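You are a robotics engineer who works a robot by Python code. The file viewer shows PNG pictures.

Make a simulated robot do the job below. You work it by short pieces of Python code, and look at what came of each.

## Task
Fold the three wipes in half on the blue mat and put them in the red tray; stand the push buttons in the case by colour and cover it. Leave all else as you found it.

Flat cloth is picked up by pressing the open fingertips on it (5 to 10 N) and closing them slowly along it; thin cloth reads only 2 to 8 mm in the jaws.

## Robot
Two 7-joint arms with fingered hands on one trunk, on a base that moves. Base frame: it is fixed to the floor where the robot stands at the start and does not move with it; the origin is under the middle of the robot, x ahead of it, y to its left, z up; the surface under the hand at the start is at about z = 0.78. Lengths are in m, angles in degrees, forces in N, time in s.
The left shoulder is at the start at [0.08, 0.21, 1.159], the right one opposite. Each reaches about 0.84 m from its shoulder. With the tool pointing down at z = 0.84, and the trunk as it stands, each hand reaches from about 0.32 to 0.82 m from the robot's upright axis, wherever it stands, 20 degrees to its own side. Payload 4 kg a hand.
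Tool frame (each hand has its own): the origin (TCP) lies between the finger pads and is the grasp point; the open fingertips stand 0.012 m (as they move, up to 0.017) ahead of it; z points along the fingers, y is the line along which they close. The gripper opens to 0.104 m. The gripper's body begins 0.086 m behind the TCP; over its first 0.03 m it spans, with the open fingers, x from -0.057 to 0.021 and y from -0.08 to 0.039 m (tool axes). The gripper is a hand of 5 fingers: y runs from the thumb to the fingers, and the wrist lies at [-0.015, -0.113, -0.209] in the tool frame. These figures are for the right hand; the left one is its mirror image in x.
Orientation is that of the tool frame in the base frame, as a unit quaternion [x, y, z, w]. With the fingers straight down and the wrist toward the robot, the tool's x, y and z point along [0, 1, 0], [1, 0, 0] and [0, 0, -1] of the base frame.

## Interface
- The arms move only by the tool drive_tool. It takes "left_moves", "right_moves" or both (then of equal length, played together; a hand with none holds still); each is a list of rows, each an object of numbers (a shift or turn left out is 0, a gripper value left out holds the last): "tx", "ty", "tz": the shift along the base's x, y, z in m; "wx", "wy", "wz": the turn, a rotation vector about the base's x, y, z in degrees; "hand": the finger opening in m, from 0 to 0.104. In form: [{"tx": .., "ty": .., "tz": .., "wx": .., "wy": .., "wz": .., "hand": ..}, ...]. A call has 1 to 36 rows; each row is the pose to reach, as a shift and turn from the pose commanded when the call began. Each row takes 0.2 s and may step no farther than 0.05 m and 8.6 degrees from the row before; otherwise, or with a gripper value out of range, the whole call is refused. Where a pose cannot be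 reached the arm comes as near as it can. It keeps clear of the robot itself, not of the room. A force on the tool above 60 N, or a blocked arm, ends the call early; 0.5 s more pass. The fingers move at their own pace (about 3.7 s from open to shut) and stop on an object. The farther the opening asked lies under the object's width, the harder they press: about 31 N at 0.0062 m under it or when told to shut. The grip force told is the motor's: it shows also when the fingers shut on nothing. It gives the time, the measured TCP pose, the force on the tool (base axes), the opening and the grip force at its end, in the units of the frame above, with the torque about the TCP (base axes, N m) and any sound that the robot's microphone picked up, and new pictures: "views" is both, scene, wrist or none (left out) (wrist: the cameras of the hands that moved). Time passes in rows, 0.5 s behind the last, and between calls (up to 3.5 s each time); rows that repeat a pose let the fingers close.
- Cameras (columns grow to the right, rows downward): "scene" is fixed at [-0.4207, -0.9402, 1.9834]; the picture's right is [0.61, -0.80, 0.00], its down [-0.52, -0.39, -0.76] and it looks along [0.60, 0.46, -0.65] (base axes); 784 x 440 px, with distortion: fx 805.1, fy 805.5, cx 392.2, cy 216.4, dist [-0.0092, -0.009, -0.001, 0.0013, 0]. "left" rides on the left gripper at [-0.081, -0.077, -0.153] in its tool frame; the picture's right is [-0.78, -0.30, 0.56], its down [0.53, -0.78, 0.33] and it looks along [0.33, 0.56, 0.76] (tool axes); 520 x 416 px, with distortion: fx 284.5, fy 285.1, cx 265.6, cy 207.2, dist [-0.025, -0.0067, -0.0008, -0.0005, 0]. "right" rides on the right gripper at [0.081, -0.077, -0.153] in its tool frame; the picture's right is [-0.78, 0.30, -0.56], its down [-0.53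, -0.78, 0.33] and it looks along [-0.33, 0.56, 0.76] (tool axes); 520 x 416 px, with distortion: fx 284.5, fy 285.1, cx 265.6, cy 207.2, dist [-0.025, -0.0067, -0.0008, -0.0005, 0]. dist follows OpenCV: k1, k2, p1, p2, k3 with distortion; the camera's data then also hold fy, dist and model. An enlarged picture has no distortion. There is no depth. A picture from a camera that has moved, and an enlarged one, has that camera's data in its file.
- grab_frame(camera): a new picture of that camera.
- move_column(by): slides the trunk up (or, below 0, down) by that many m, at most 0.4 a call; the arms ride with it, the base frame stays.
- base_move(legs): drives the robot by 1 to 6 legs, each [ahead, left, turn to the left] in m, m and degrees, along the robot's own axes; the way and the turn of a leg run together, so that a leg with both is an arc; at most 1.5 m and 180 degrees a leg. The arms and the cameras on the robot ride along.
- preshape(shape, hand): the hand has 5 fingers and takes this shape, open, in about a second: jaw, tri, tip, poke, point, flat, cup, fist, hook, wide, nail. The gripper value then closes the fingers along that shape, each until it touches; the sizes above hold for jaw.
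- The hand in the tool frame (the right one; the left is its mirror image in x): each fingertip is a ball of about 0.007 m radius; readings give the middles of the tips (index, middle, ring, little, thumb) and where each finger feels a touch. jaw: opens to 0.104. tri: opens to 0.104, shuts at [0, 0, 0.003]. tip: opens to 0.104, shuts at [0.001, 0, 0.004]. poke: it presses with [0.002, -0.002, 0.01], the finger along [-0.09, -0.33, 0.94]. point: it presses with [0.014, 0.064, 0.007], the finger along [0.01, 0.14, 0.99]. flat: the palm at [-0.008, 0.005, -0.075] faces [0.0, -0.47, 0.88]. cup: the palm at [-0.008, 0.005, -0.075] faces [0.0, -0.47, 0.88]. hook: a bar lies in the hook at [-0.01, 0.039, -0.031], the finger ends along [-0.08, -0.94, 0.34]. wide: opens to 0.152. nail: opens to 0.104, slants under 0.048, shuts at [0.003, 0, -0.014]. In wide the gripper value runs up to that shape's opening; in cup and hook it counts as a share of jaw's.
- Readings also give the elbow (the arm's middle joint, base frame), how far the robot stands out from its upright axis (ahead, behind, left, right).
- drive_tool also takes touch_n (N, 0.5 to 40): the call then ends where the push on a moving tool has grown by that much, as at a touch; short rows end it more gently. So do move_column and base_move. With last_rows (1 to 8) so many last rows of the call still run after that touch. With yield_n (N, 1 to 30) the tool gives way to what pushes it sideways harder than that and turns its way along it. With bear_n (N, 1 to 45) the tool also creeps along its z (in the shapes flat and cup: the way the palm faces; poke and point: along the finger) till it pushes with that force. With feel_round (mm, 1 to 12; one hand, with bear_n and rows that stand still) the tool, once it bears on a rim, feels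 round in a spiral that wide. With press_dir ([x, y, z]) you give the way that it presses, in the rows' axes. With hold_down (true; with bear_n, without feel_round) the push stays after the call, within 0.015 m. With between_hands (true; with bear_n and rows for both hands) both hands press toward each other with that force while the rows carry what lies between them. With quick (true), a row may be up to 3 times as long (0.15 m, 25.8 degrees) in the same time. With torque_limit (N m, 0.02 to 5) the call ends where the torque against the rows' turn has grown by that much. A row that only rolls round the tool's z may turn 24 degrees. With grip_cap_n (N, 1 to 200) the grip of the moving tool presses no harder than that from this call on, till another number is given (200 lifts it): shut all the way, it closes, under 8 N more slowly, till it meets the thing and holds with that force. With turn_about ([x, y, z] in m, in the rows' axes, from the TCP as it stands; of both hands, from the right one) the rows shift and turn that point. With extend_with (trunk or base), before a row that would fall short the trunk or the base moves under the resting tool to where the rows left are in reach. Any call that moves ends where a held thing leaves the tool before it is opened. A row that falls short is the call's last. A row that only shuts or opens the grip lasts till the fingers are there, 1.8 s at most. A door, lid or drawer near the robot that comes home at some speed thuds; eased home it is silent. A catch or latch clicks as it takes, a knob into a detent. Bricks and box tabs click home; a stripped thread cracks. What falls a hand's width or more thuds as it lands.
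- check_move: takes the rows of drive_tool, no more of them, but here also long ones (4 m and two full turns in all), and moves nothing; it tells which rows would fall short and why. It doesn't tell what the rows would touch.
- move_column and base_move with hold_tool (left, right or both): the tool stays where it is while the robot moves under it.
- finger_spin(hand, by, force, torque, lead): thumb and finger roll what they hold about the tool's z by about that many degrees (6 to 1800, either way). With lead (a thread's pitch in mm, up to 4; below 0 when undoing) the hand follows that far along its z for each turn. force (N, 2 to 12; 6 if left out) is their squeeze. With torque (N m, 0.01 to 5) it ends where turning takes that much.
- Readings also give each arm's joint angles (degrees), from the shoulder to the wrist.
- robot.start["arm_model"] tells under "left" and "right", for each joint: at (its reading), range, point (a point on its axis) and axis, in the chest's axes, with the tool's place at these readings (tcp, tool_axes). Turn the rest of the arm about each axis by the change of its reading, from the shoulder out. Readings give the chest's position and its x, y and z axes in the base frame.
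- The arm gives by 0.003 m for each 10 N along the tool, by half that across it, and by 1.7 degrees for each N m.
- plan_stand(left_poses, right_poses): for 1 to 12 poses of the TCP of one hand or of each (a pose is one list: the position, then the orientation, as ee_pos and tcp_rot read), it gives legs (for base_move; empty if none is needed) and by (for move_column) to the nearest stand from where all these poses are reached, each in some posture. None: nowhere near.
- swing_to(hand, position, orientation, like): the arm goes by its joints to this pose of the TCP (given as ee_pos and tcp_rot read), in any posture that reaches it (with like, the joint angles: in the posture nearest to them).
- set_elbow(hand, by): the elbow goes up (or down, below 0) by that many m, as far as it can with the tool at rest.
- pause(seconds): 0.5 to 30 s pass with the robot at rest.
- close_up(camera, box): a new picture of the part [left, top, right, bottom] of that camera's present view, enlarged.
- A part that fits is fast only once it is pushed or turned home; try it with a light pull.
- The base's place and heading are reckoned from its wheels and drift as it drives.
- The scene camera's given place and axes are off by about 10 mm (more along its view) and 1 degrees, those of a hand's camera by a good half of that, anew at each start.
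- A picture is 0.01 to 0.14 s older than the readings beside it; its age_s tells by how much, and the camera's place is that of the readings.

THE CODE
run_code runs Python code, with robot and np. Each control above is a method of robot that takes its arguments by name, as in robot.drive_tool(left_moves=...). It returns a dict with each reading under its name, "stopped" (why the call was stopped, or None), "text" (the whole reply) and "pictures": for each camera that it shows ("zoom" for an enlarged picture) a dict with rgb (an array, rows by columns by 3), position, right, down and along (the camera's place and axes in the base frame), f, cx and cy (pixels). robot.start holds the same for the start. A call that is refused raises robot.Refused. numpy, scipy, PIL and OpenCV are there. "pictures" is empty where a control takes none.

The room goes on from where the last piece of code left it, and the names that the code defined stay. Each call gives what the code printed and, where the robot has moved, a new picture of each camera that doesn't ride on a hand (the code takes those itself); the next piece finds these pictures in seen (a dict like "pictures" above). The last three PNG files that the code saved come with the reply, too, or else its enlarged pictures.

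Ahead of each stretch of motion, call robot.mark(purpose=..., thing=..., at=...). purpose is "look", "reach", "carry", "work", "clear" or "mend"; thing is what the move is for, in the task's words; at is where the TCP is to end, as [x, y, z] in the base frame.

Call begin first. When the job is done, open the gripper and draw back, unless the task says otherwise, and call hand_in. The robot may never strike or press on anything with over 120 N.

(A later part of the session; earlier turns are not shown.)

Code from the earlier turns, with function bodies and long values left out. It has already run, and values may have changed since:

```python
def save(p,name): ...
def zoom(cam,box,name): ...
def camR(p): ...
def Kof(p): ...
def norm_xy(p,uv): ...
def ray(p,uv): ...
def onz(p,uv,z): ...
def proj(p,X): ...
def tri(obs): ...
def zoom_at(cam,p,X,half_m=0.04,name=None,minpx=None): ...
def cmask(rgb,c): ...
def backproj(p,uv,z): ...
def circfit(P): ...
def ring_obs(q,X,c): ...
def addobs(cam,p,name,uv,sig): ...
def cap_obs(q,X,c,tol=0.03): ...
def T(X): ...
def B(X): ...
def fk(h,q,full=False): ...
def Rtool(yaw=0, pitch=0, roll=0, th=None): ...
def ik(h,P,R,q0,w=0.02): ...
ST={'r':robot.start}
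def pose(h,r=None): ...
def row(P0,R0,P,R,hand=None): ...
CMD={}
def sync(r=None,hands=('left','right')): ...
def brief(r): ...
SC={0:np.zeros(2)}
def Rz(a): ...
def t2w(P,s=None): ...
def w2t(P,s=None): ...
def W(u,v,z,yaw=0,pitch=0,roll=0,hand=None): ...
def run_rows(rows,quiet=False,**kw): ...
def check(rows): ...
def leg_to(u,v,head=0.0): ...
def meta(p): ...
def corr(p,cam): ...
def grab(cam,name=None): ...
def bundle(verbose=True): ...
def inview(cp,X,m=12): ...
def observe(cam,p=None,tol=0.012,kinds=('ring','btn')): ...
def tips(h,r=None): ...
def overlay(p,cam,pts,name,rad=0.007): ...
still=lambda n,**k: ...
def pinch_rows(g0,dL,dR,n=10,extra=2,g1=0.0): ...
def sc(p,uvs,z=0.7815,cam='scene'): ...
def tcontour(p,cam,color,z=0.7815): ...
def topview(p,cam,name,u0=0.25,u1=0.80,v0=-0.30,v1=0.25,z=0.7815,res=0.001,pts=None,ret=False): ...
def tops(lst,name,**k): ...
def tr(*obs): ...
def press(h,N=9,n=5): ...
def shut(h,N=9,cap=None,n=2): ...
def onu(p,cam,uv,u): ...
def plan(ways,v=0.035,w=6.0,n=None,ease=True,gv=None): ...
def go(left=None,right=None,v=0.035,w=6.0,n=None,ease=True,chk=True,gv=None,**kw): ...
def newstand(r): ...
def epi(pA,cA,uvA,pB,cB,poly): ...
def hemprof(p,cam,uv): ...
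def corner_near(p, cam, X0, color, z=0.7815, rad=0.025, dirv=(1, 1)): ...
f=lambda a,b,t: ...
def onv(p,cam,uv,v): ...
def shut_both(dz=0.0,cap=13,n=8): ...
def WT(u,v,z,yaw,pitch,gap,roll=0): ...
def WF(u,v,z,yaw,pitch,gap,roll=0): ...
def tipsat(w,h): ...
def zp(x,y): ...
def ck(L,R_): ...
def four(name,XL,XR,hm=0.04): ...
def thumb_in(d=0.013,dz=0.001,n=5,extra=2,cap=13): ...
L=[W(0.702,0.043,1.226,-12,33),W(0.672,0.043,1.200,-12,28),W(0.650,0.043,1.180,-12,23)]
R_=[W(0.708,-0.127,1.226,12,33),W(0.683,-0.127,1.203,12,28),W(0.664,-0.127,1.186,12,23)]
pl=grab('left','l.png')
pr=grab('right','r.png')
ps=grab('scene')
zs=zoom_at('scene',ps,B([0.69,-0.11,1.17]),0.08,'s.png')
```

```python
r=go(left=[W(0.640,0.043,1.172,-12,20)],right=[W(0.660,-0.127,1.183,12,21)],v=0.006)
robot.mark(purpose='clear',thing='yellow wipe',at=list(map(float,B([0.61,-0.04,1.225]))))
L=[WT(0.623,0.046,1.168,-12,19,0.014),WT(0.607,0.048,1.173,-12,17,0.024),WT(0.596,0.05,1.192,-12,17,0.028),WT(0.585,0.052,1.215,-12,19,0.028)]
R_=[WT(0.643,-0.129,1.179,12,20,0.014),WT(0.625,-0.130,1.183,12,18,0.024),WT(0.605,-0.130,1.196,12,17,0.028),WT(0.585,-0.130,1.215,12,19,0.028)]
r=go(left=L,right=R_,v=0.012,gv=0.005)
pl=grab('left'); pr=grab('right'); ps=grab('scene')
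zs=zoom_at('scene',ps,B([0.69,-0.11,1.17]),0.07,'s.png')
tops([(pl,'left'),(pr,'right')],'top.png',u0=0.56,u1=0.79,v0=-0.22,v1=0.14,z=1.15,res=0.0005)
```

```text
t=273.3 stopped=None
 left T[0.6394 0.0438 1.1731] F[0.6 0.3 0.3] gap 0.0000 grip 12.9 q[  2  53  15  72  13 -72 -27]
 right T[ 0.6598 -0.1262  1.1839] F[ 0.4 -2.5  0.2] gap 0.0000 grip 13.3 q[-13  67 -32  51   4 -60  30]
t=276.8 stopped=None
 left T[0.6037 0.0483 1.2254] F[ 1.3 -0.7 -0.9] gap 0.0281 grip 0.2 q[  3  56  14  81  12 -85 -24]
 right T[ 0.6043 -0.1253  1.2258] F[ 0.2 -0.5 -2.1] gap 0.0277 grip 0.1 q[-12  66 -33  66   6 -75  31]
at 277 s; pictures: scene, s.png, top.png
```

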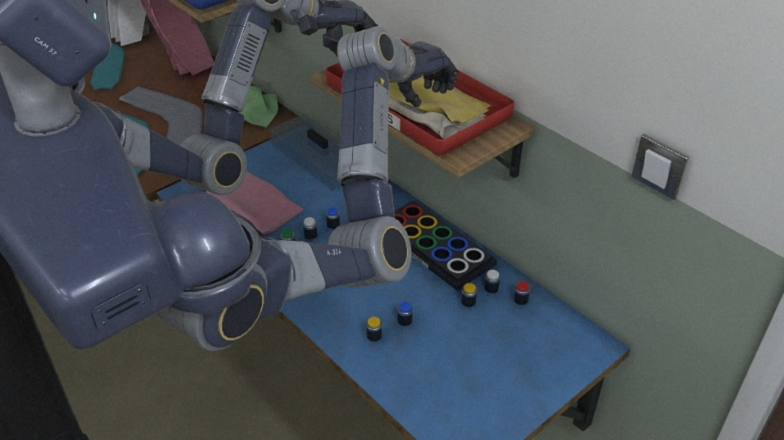

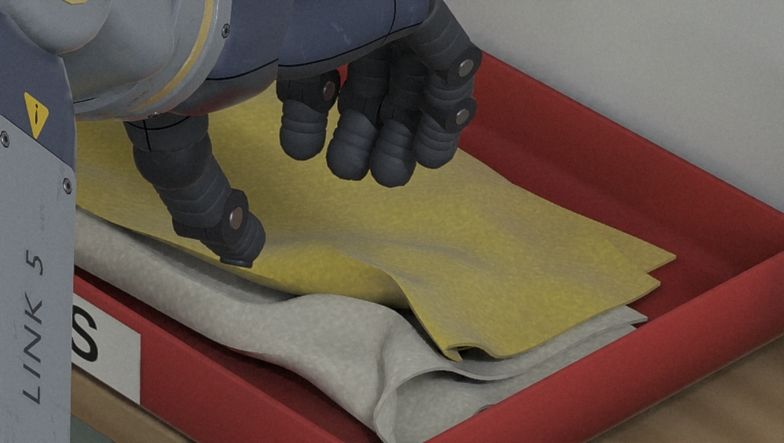

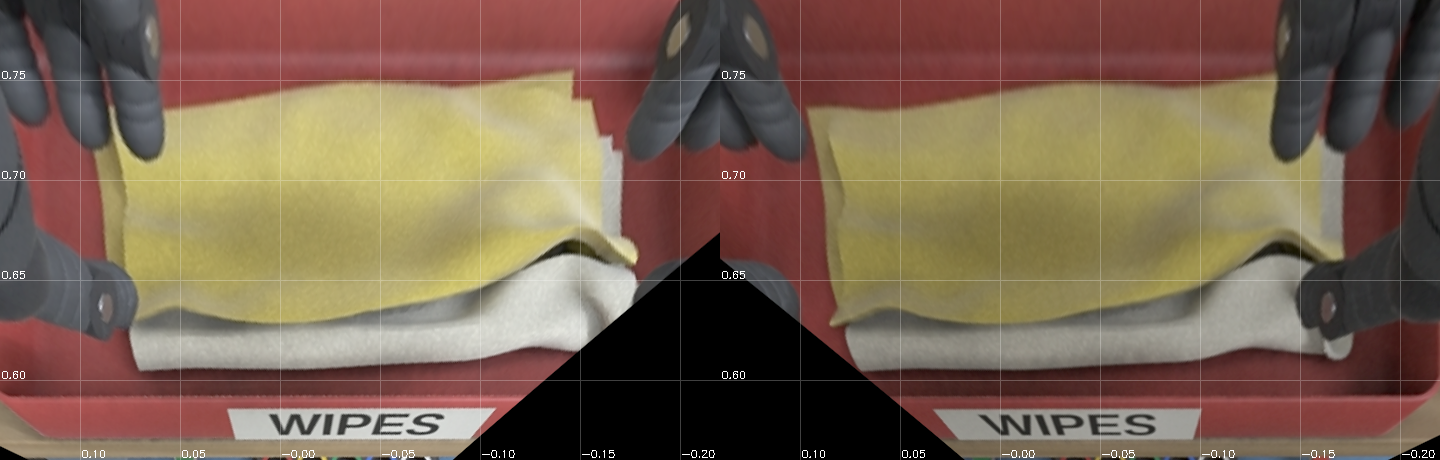

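```python
print(T([*SC[1],0]),T([*SC[2],0]))
robot.mark(purpose='reach',thing='pink wipe',at=list(map(float,B([0.425,0.32,0.79]))))
L=[W(0.52,0.055,1.225,-12,17),W(0.455,0.065,1.14,-12,12),W(0.425,0.072,1.0,-12,7),W(0.418,0.074,0.885,-12,4)]
R_=[W(0.52,-0.122,1.225,12,17),W(0.46,-0.112,1.14,12,12),W(0.432,-0.104,1.0,12,7),W(0.427,-0.101,0.885,12,4)]
r=go(left=L,right=R_,v=0.04)
leg=leg_to(-0.07,0.147); print(leg)
r=robot.base_move(legs=[leg]); print(r['stopped']); newstand(r)
pl=grab('left','l.png'); pr=grab('right','r.png')
observe('left',pl,tol=0.02); observe('right',pr,tol=0.02); bundle(); sync(); brief(ST['r'])
tops([(pl,'left'),(pr,'right')],'top.png',u0=0.34,u1=0.58,v0=0.12,v1=0.51,z=0.784,res=0.0005)
```

```text
[-0.0709  0.1335  0.    ] [-0.0725 -0.1959  0.    ]
t=280.8 stopped=None
 left T[0.4176 0.0747 0.886 ] F[1.7 1.1 0.3] gap 0.0281 grip 0.0 q[  2   5  20  89  23 -60 -40]
 right T[ 0.4268 -0.0999  0.8862] F[-1.8 -0.5 -1.5] gap 0.0277 grip 0.0 q[-13  28 -46  69 -12 -60  52]
[0.002865867913056244, 0.34615071653552015, -0.18054120885690822]
None
t=283.7 stopped=None
 left T[0.4186 0.4119 0.8856] F[-0.6  0.9  0. ] gap 0.0281 grip 0.1 q[  2   5  20  90  23 -60 -40]
 right T[0.4284 0.237  0.8859] F[-0.1 -1.5 -1.1] gap 0.0277 grip 0.1 q[-13  28 -46  69 -12 -60  52]
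[-0.0388, 0.1515, -11.4]
left []
right [('btn_red_L', np.float64(5.3))]
scene [-7.4  3.1  2.6] [ 0.11 -0.25 -0.38] sd [4.  3.6 3.6] [0.12 0.14 0.11]
left [ 1.5 -1.1  1.5] [ 0.02  0.29 -0.06] sd [1.5 1.5 1.2] [0.11 0.11 0.1 ]
right [-3.1 -1.7  0.5] [ 0.58 -0.14 -0.19] sd [1.5 1.5 1.2] [0.12 0.11 0.1 ]
{'ring': 0.8047, 'btn': 0.8214, 'cl': 0.7815} [0.0009 0.001  0.0008] {1: array([0.19, 2.41, 0.22]), 2: array([-0.39, -3.2 ,  0.28]), 3: array([-2.49,  3.43,  0.15])}
rms 0.26203017609714724
t=283.7 stopped=None
 left T[0.4176 0.4169 0.8856] F[-0.6  0.9  0. ] gap 0.0281 grip 0.1 q[  2   5  20  90  23 -60 -40]
 right T[0.427  0.242  0.8859] F[-0.1 -1.5 -1.1] gap 0.0277 grip 0.1 q[-13  28 -46  69 -12 -60  52]
at 284 s; pictures: scene, l.png, r.png, top.png
```

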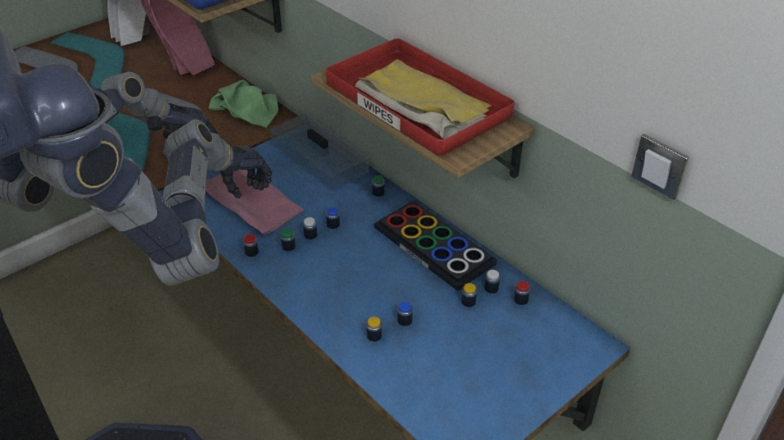

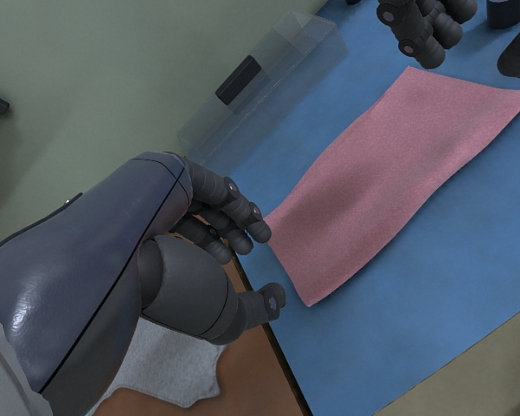

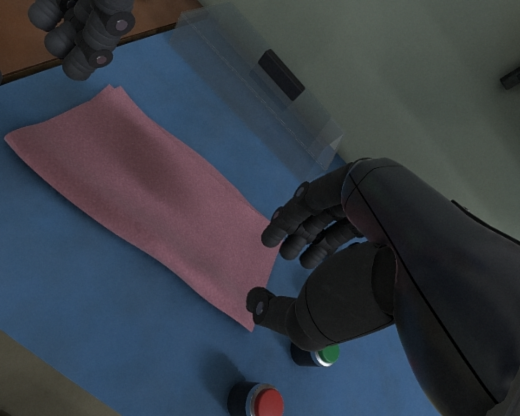

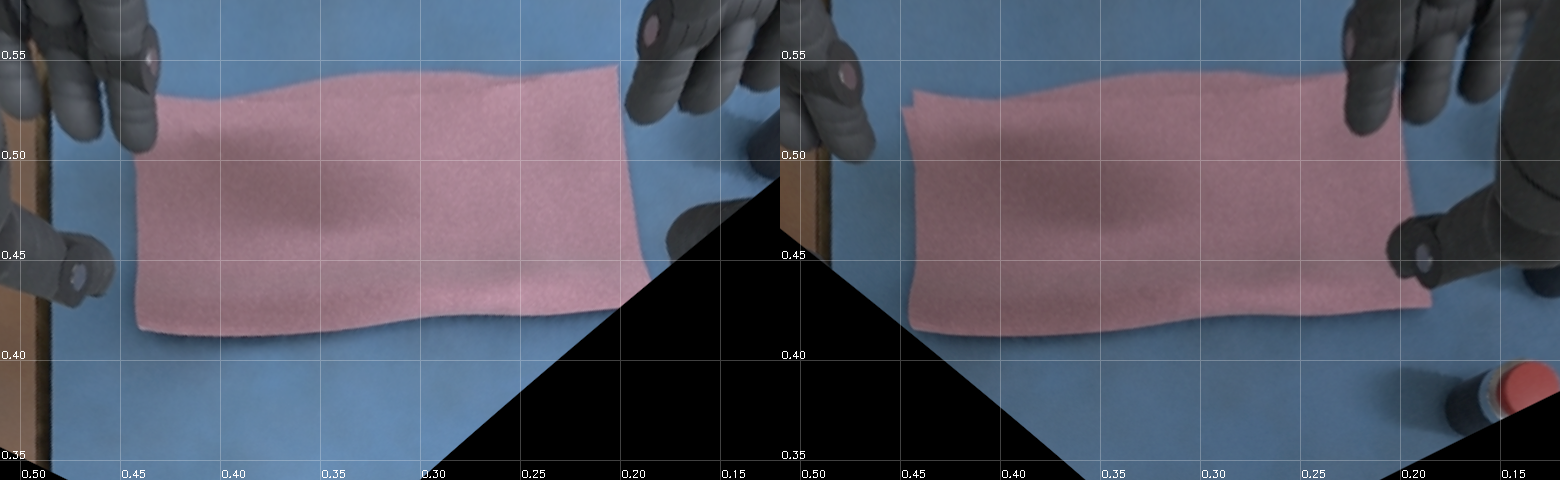

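```python
L=[WT(0.397,0.413,0.803,-12,4,0.025),WT(0.397,0.413,0.786,-12,4,0.025)]
R_=[WT(0.408,0.228,0.803,12,4,0.025),WT(0.408,0.228,0.786,12,4,0.025)]
r=go(left=L,right=R_,v=[0.022,0.006])
for h in('left','right'): print(h,np.array([T(x) for x in tips(h)]).round(4))
pl=grab('left'); pr=grab('right'); ps=grab('scene')
Q=four('four.png',B([0.418,0.41,0.79]),B([0.43,0.232,0.79])); ze=zoom_at('scene',ps,B([0.43,0.23,0.79]),0.04,'ze.png')
```

```text
t=285.9 stopped=None
 left T[0.4167 0.4078 0.7938] F[ 0.  -0.3  8. ] gap 0.0252 grip 0.2 q[  2   5  19  72  29 -44 -48]
 right T[0.428  0.2324 0.7942] F[-1.2 -1.3  6.3] gap 0.0263 grip 0.0 q[-17  27 -46  50 -17 -44  62]
left [[0.4355 0.3982 0.7908]
 [0.4388 0.4143 0.7915]
 [0.4425 0.4308 0.7956]
 [0.447  0.445  0.8074]
 [0.3968 0.4117 0.7891]]
right [[0.4455 0.2423 0.7908]
 [0.4504 0.2262 0.7921]
 [0.4531 0.2107 0.7962]
 [0.4576 0.1958 0.8077]
 [0.4093 0.2271 0.7899]]
at 286 s; pictures: scene, four.png, ze.png
```

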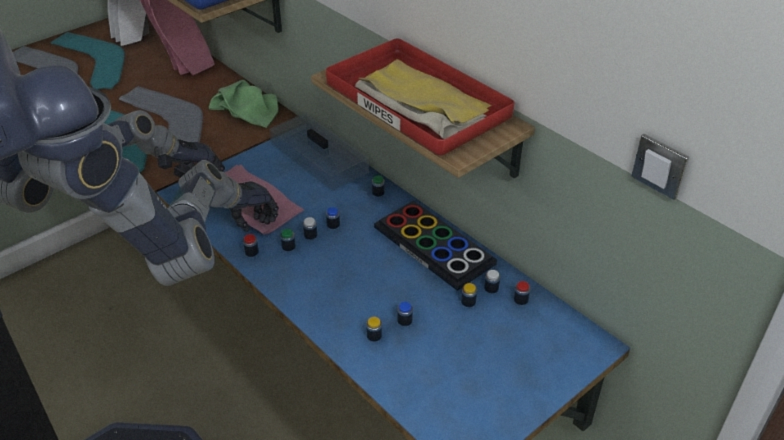

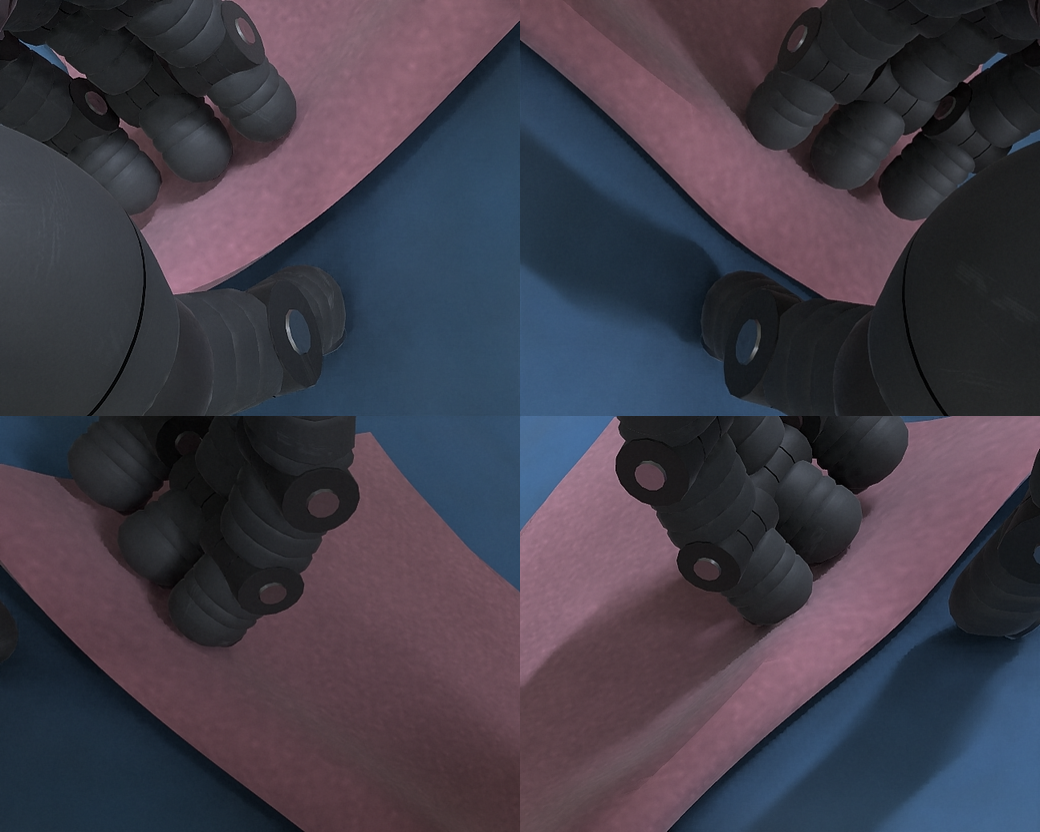

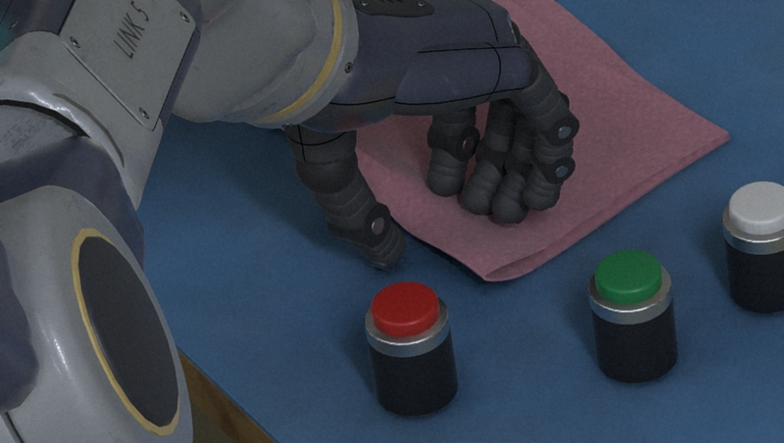

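```python
r=thumb_in(d=0.0175,dz=0.001,n=5)
for h in('left','right'): print(h,np.array([T(x) for x in tips(h)]).round(4))
pl=grab('left'); pr=grab('right'); ps=grab('scene')
Q=four('four.png',B([0.43,0.41,0.795]),B([0.44,0.232,0.795])); ze=zoom_at('scene',ps,B([0.45,0.23,0.79]),0.04,'ze.png')
```

```text
t=287.9 stopped=None
 left T[0.4339 0.4039 0.7946] F[-0.2 -0.1  5.8] gap 0.0000 grip 12.9 q[  2   8  18  69  27 -44 -47]
 right T[0.4442 0.2365 0.7949] F[-5.1 -0.4  5.9] gap 0.0000 grip 12.6 q[-19  31 -45  46 -15 -42  62]
left [[0.4345 0.398  0.7912]
 [0.4374 0.4136 0.7907]
 [0.4382 0.4311 0.7936]
 [0.4434 0.4454 0.8066]
 [0.4222 0.406  0.7885]]
right [[0.4419 0.2448 0.7921]
 [0.4473 0.2253 0.7911]
 [0.4499 0.2103 0.7935]
 [0.4542 0.1949 0.8074]
 [0.4377 0.2336 0.7893]]
at 288 s; pictures: scene, four.png, ze.png
```

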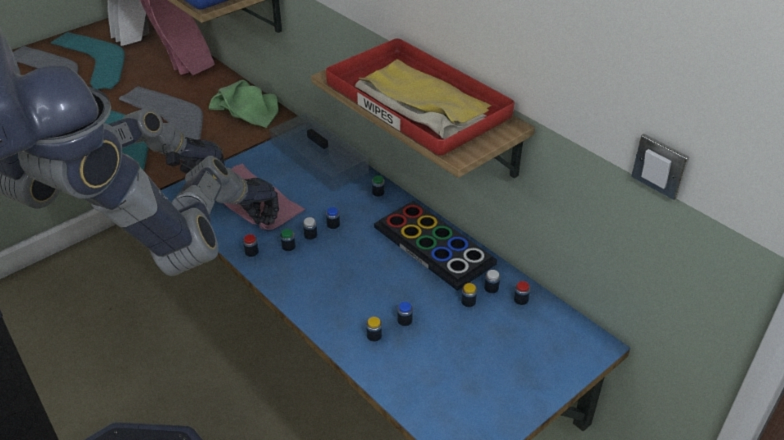

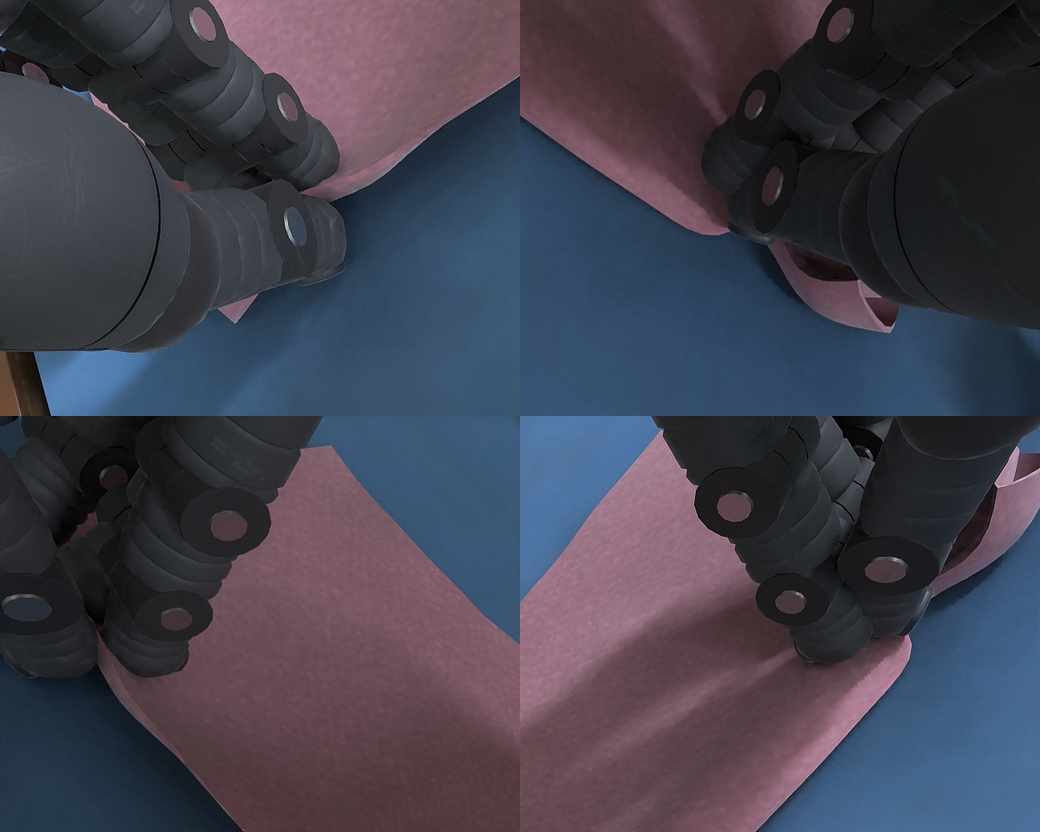

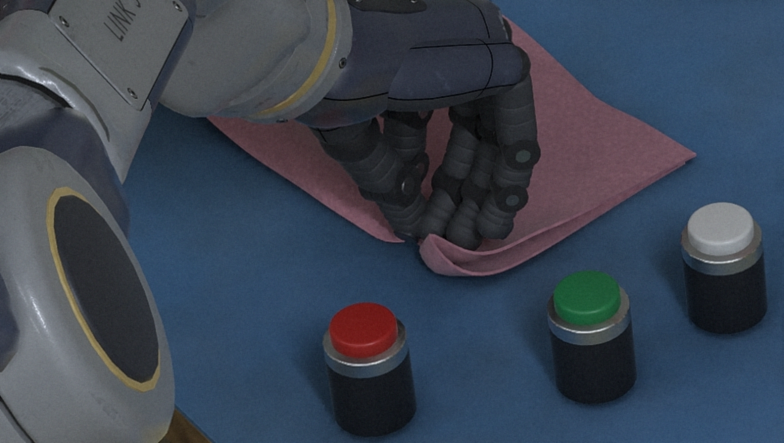

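```python
robot.mark(purpose='carry',thing='pink wipe',at=list(map(float,B([0.63,-0.04,1.19]))))
r=go(left=[W(0.434,0.404,0.812,-12,6)],right=[W(0.444,0.2355,0.812,12,6)],v=0.006)
pl=grab('left'); pr=grab('right'); ps=grab('scene')
print(ST['r']['left_fingertips'],ST['r']['right_fingertips'])
Q=four('four.png',B([0.43,0.41,0.80]),B([0.44,0.232,0.80])); ze=zoom_at('scene',ps,B([0.45,0.23,0.80]),0.04,'ze.png')
```

```text
t=289.7 stopped=None
 left T[0.4334 0.4029 0.8124] F[1.  0.1 0.9] gap 0.0000 grip 13.0 q[  1   6  18  74  29 -45 -46]
 right T[0.4436 0.2339 0.8121] F[ 0.1  0.3 -2.2] gap 0.0000 grip 4.8 q[-17  28 -45  52 -18 -45  61]
[[-0.0056, 0.0016, 0.0035], [0.0103, 0.0011, 0.004], [0.0275, -0.0015, 0.0008], [0.0426, 0.0015, -0.0121], [0.0008, -0.0107, 0.005]] [[0.0058, 0.0009, 0.0037], [-0.0106, 0.0028, 0.004], [-0.0273, 0.0032, 0.0002], [-0.0428, 0.0039, -0.0121], [-0.0029, -0.0056, 0.0041]]
at 294 s; pictures: scene, four.png, ze.png
```

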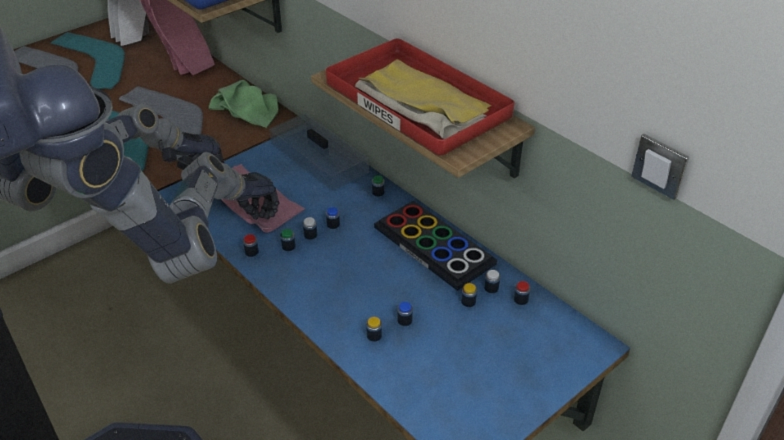

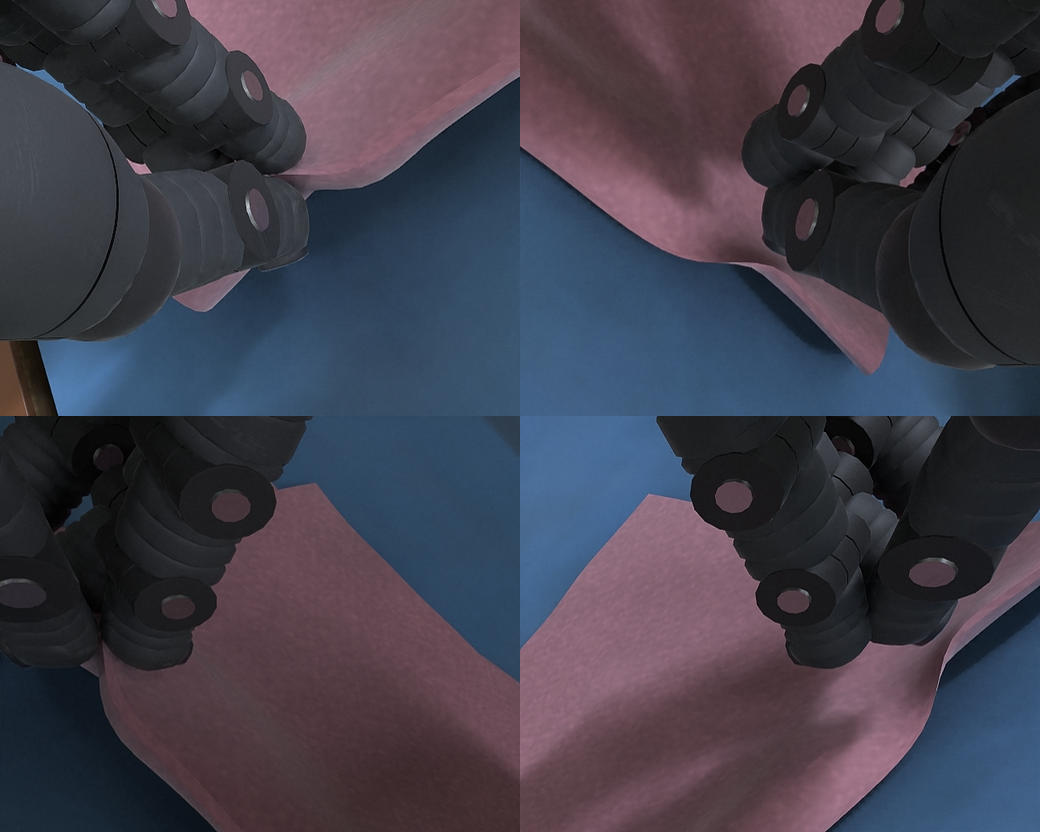

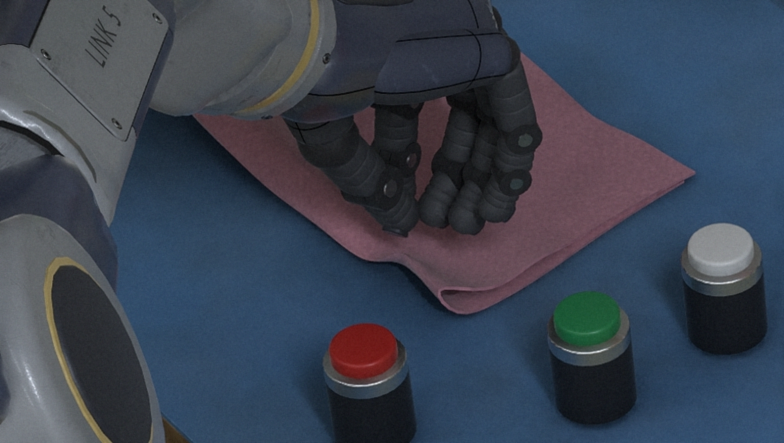

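```python
a,b,c,d=Q
print(b['rgb'].shape,d['rgb'].shape)
sx=b['rgb'].shape[1]/520; sy=b['rgb'].shape[0]/416
pb=[(x*sx,y*sy) for x,y in[(100,215),(150,255),(180,262),(230,263),(260,283),(300,325),(350,373)]]
for uv in[(330,238),(365,260),(395,262),(410,270),(425,285),(440,303)]: print(epi(ze,'scene',uv,b,'right',pb))
za=zoom_at('right',corr(pr,'right'),B([0.425,0.22,0.79]),0.03,'za.png'); zb=zoom_at('left',corr(pl,'left'),B([0.425,0.22,0.79]),0.03,'zb.png')
tops([(pl,'left'),(pr,'right'),(ze,'scene')],'top.png',u0=0.38,u1=0.56,v0=0.14,v1=0.34,z=0.79,res=0.0004)
```

```text
(417, 520, 3) (417, 520, 3)
(array([0.4209, 0.2554, 0.7901]), [0.001, 0.001])
(array([0.4252, 0.2405, 0.7854]), [0.0, 0.0])
(array([0.4315, 0.2294, 0.7879]), [0.0001, 0.0001])
(array([0.4351, 0.2253, 0.7847]), [0.0, 0.0])
(array([0.4314, 0.2086, 0.7904]), [0.0, 0.0])
(array([0.4434, 0.2209, 0.7661]), [0.0001, 0.0001])
at 297 s; pictures: za.png, zb.png, top.png
```

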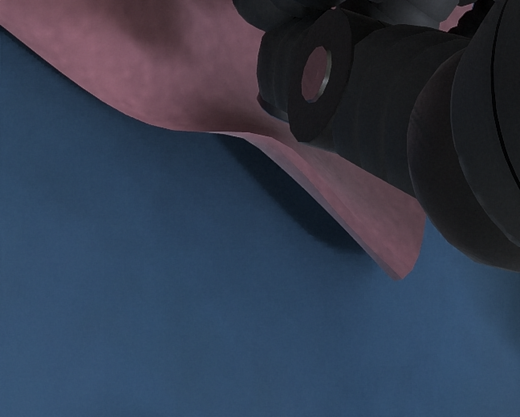

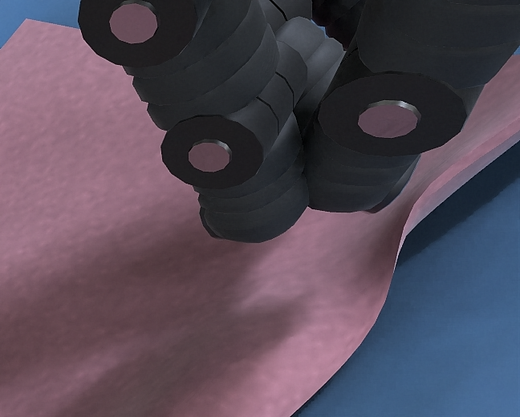

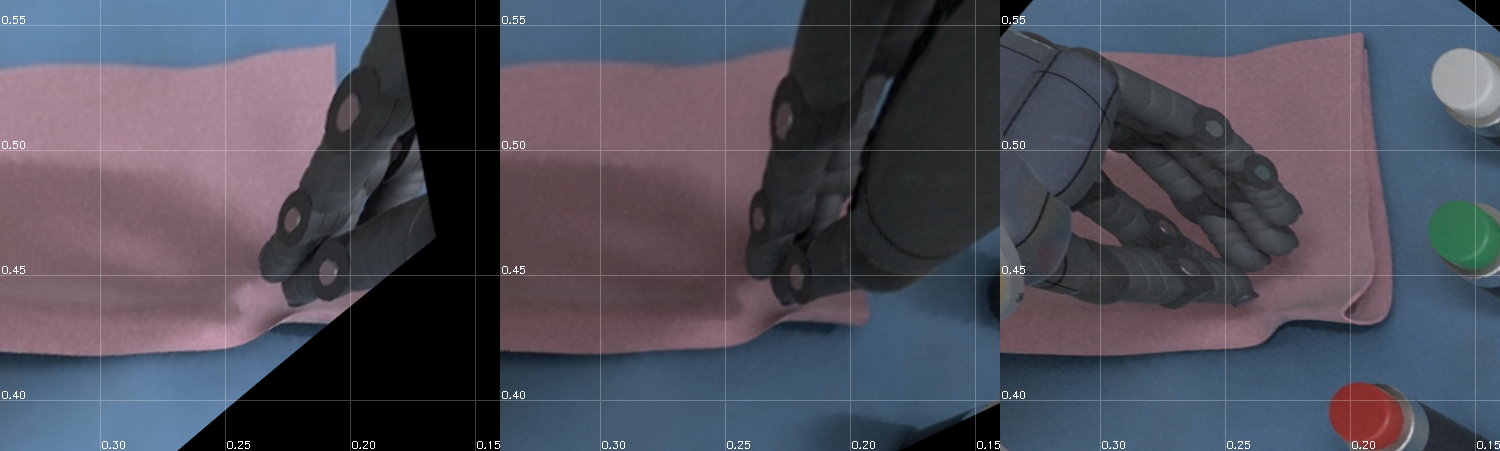

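```python
robot.mark(purpose='mend',thing='pink wipe',at=list(map(float,B([0.438,0.216,0.793]))))
r=go(right=[WT(0.418,0.215,0.808,12,5,0.022),WT(0.416,0.211,0.798,12,4.5,0.026),WT(0.416,0.211,0.7855,12,4.5,0.026)],v=[0.01,0.007,0.005],gv=0.005)
print(np.array([T(x) for x in tips('right')]).round(4))
pl=grab('left'); pr=grab('right'); ps=grab('scene')
za=zoom_at('right',corr(pr,'right'),B([0.432,0.215,0.79]),0.03,'za.png'); zb=zoom_at('left',corr(pl,'left'),B([0.432,0.215,0.79]),0.03,'zb.png'); ze=zoom_at('scene',ps,B([0.44,0.21,0.79]),0.03,'ze.png')
```

```text
t=300.1 stopped=None
 left T[0.4334 0.4025 0.8125] F[1.  0.3 0.6] gap 0.0000 grip 13.7 q[  1   6  18  74  29 -44 -46]
 right T[0.4364 0.2152 0.7944] F[-3.  -1.6  7.2] gap 0.0274 grip 0.1 q[-14  26 -45  52 -18 -42  59]
[[0.4557 0.2254 0.792 ]
 [0.4592 0.2083 0.7915]
 [0.4624 0.1934 0.796 ]
 [0.4661 0.177  0.8076]
 [0.4158 0.2109 0.7896]]
at 300 s; pictures: scene, za.png, zb.png, ze.png
```

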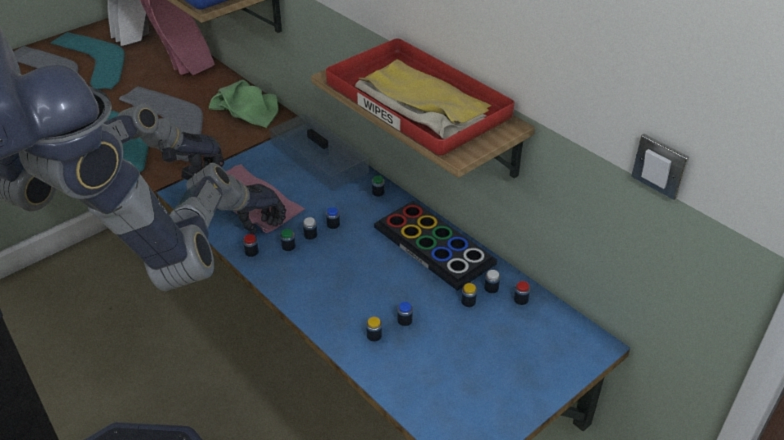

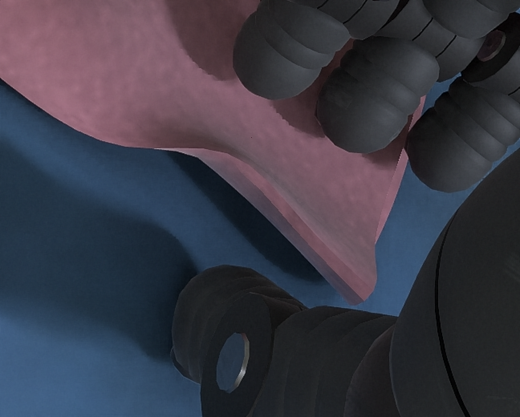

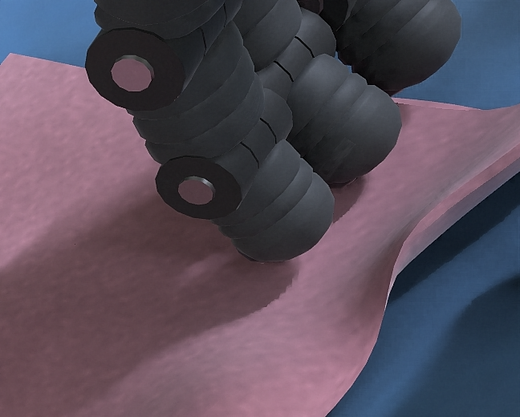

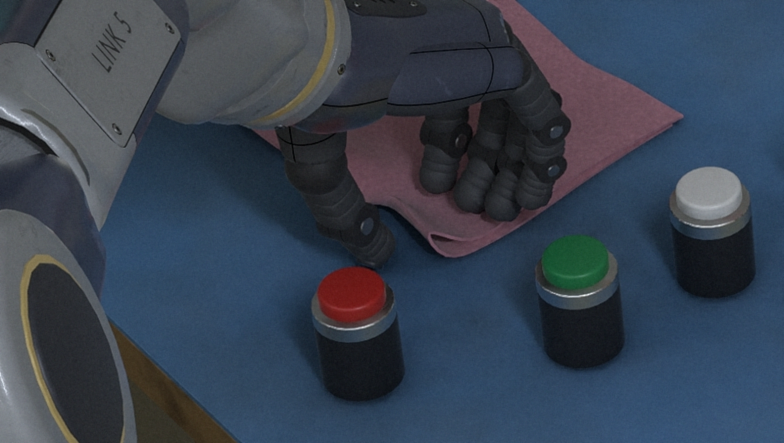

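```python
h='right'; y=CMD[h][1][:,1].copy(); y[2]=0; y/=np.linalg.norm(y); rr=[]
for i in range(7):
    f=min(1,(i+1)/5)+0.01*max(0,i-4); s=y*0.015*f; rr.append(dict(tx=float(s[0]),ty=float(s[1]),tz=float(0.0012*min(1,f)),hand=0.0))
r=run_rows({h:rr},grip_cap_n=13)
if r['right_grasp_force']<9: r=run_rows({h:still(1,hand=0.0)},grip_cap_n=13)
print(r['right_fingertips'])
r=go(right=[W(0.451,0.219,0.812,12,6)],v=0.006); print(r['right_fingertips'])
pl=grab('left'); pr=grab('right'); ps=grab('scene')
Q=four('four.png',B([0.43,0.41,0.805]),B([0.445,0.218,0.805]),0.03); ze=zoom_at('scene',ps,B([0.45,0.21,0.80]),0.04,'ze.png')
```

```text
t=302.1 stopped=None
 left T[0.433  0.4027 0.8127] F[0.9 0.5 0.6] gap 0.0000 grip 13.0 q[  1   6  18  73  28 -45 -46]
 right T[0.4494 0.2191 0.7958] F[-7.7 -0.4  9.1] gap 0.0000 grip 12.6 q[-16  29 -44  48 -16 -42  58]
[[0.0071, 0.0035, 0.0039], [-0.0109, 0.0005, 0.0051], [-0.0278, -0.0004, 0.0014], [-0.0433, 0.0024, -0.0123], [-0.0011, -0.0128, 0.0048]]
t=304.0 stopped=None
 left T[0.4338 0.4027 0.8123] F[1.3 0.5 0.3] gap 0.0000 grip 12.9 q[  1   6  18  74  29 -45 -46]
 right T[0.4506 0.2182 0.8118] F[-2.  -1.5 -3.2] gap 0.0000 grip 13.1 q[-13  27 -47  53 -17 -44  59]
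[[0.0062, 0.0017, 0.0037], [-0.0097, 0.0013, 0.0053], [-0.0278, -0.0004, 0.0014], [-0.0433, 0.0024, -0.0123], [-0.0008, -0.0114, 0.0034]]
at 304 s; pictures: scene, four.png, ze.png
```

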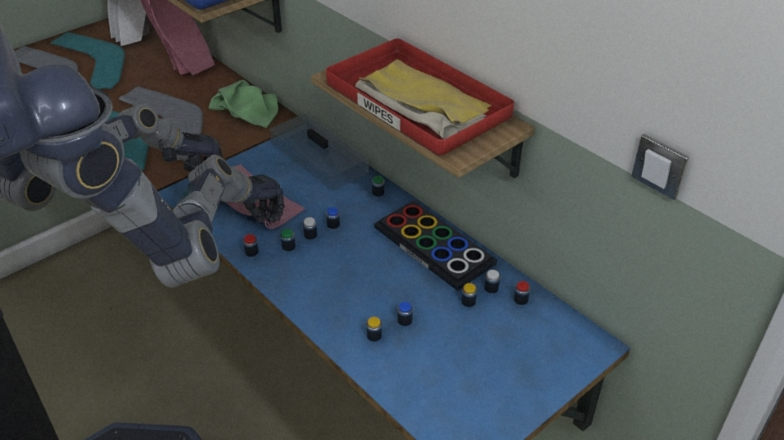

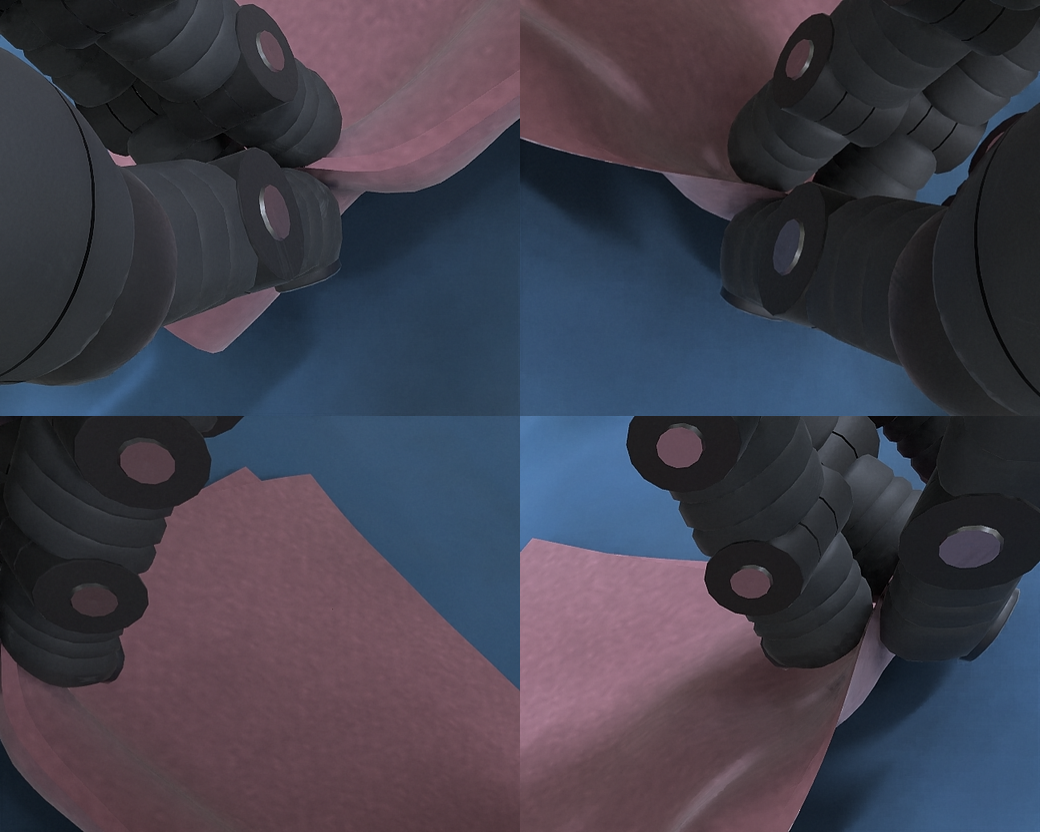

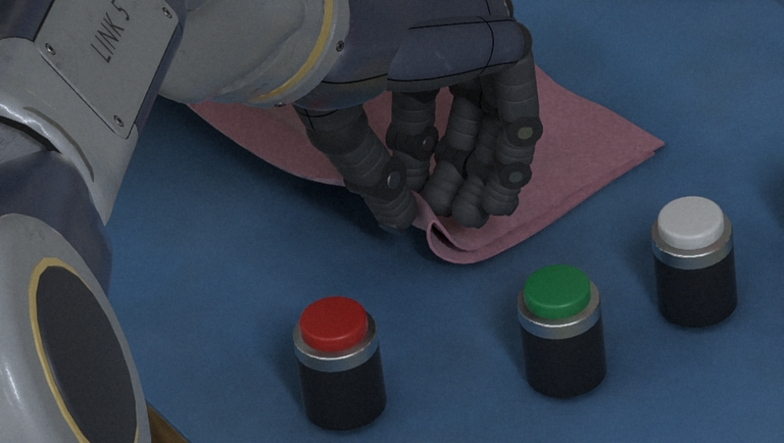

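```python
robot.mark(purpose='carry',thing='pink wipe',at=list(map(float,B([0.63,-0.04,1.19]))))
sep=0.182
L=[W(0.450,0.402,0.86,-12,11),W(0.466,0.400,0.925,-12,15),W(0.46,0.385,1.01,-12,20),W(0.44,0.31,1.19,-12,28),W(0.45,0.245,1.325,-12,32)]
R_=[W(0.464,0.402-sep,0.86,12,11),W(0.474,0.400-sep,0.925,12,15),W(0.464,0.385-sep,1.01,12,20),W(0.442,0.31-sep,1.19,12,28),W(0.452,0.245-sep,1.325,12,32)]
r=go(left=L,right=R_,v=[0.012,0.016,0.024,0.028,0.026])
pl=grab('left','l.png'); pr=grab('right','r.png'); ps=grab('scene')
zs=zoom_at('scene',ps,B([0.46,0.12,1.26]),0.12,'s.png')
```

```text
t=310.5 stopped=None
 left T[0.4498 0.2439 1.3246] F[ 0.3  1.1 -0.2] gap 0.0000 grip 12.9 q[ -15   51    3  121   -2 -103   -2]
 right T[0.4519 0.0625 1.3244] F[-1.  -0.4 -1.4] gap 0.0000 grip 12.8 q[   7   55  -26  120   11 -100   21]
at 313 s; pictures: scene, l.png, r.png, s.png
```

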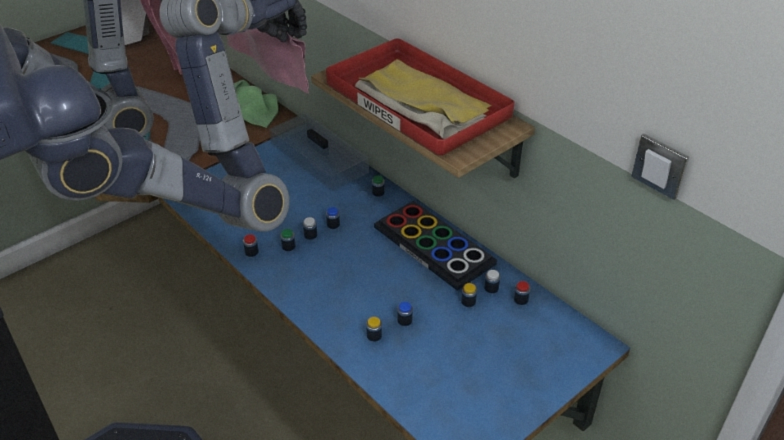

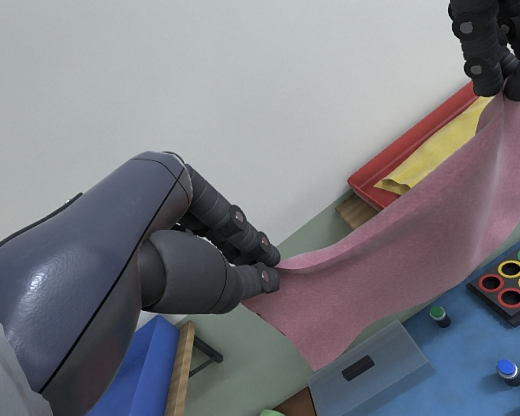

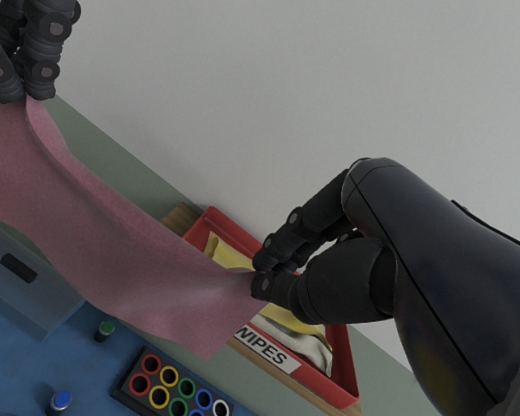

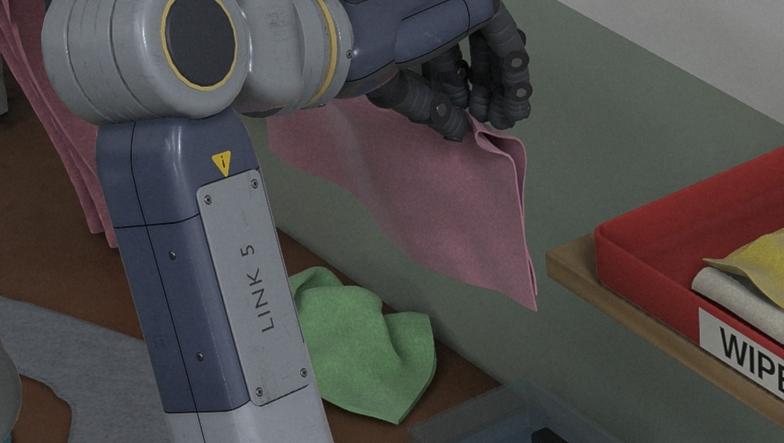

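```python
leg=leg_to(0.01,-0.045); print(leg)
r=robot.base_move(legs=[leg]); print(r['stopped']); newstand(r)
pl=grab('left','l.png'); pr=grab('right','r.png'); ps=grab('scene')
observe('left',pl,tol=0.02); observe('right',pr,tol=0.02); bundle(); sync(); brief(ST['r'])
zs=zoom_at('scene',ps,B([0.56,-0.08,1.24]),0.12,'s.png')
```

```text
[0.08050873493321428, -0.18902924154075956, 0.2500930545575057]
None
t=319.3 stopped=None
 left T[0.5296 0.0585 1.3246] F[ 0.8  0.3 -2.2] gap 0.0000 grip 12.3 q[ -15   51    3  121   -2 -103   -2]
 right T[ 0.5319 -0.1236  1.324 ] F[-0.1 -0.1 -1.5] gap 0.0000 grip 13.3 q[   7   55  -26  120   11 -100   21]
[0.0029, -0.0504, -11.2]
left [('btn_green_B', np.float64(3.0)), ('ring_blue_f', np.float64(4.5)), ('ring_green_f', np.float64(4.4)), ('ring_red_f', np.float64(4.0)), ('ring_red_n', np.float64(3.9)), ('ring_yellow_f', np.float64(4.2)), ('ring_yellow_n', np.float64(4.1))]
right [('ring_blue_f', np.float64(4.2)), ('ring_green_f', np.float64(4.1)), ('ring_green_n', np.float64(3.9)), ('ring_red_f', np.float64(3.5)), ('ring_red_n', np.float64(3.4)), ('ring_white_f', np.float64(4.7)), ('ring_yellow_f', np.float64(3.8)), ('ring_yellow_n', np.float64(3.7))]
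scene [-7.2  3.4  4.1] [ 0.12 -0.26 -0.37] sd [3.9 3.6 2.9] [0.11 0.14 0.11]
left [ 1.4 -1.2  1.9] [ 0.02  0.3  -0.05] sd [1.4 1.4 1.1] [0.1  0.1  0.09]
right [-3.1 -1.9  0.8] [ 0.57 -0.16 -0.2 ] sd [1.5 1.4 1.1] [0.11 0.1  0.09]
{'ring': 0.8047, 'btn': 0.8213, 'cl': 0.7815} [0.0009 0.0009 0.0008] {1: array([0.14, 2.42, 0.22]), 2: array([-0.46, -3.11,  0.28]), 3: array([-2.54,  3.36,  0.15]), 4: array([0.99, 0.06, 0.43])}
rms 0.25629130722670973
t=319.3 stopped=None
 left T[0.5327 0.0581 1.3246] F[ 0.8  0.3 -2.2] gap 0.0000 grip 12.3 q[ -15   51    3  121   -2 -103   -2]
 right T[ 0.5358 -0.124   1.324 ] F[-0.1 -0.1 -1.5] gap 0.0000 grip 13.3 q[   7   55  -26  120   11 -100   21]
at 320 s; pictures: scene, l.png, r.png, s.png
```

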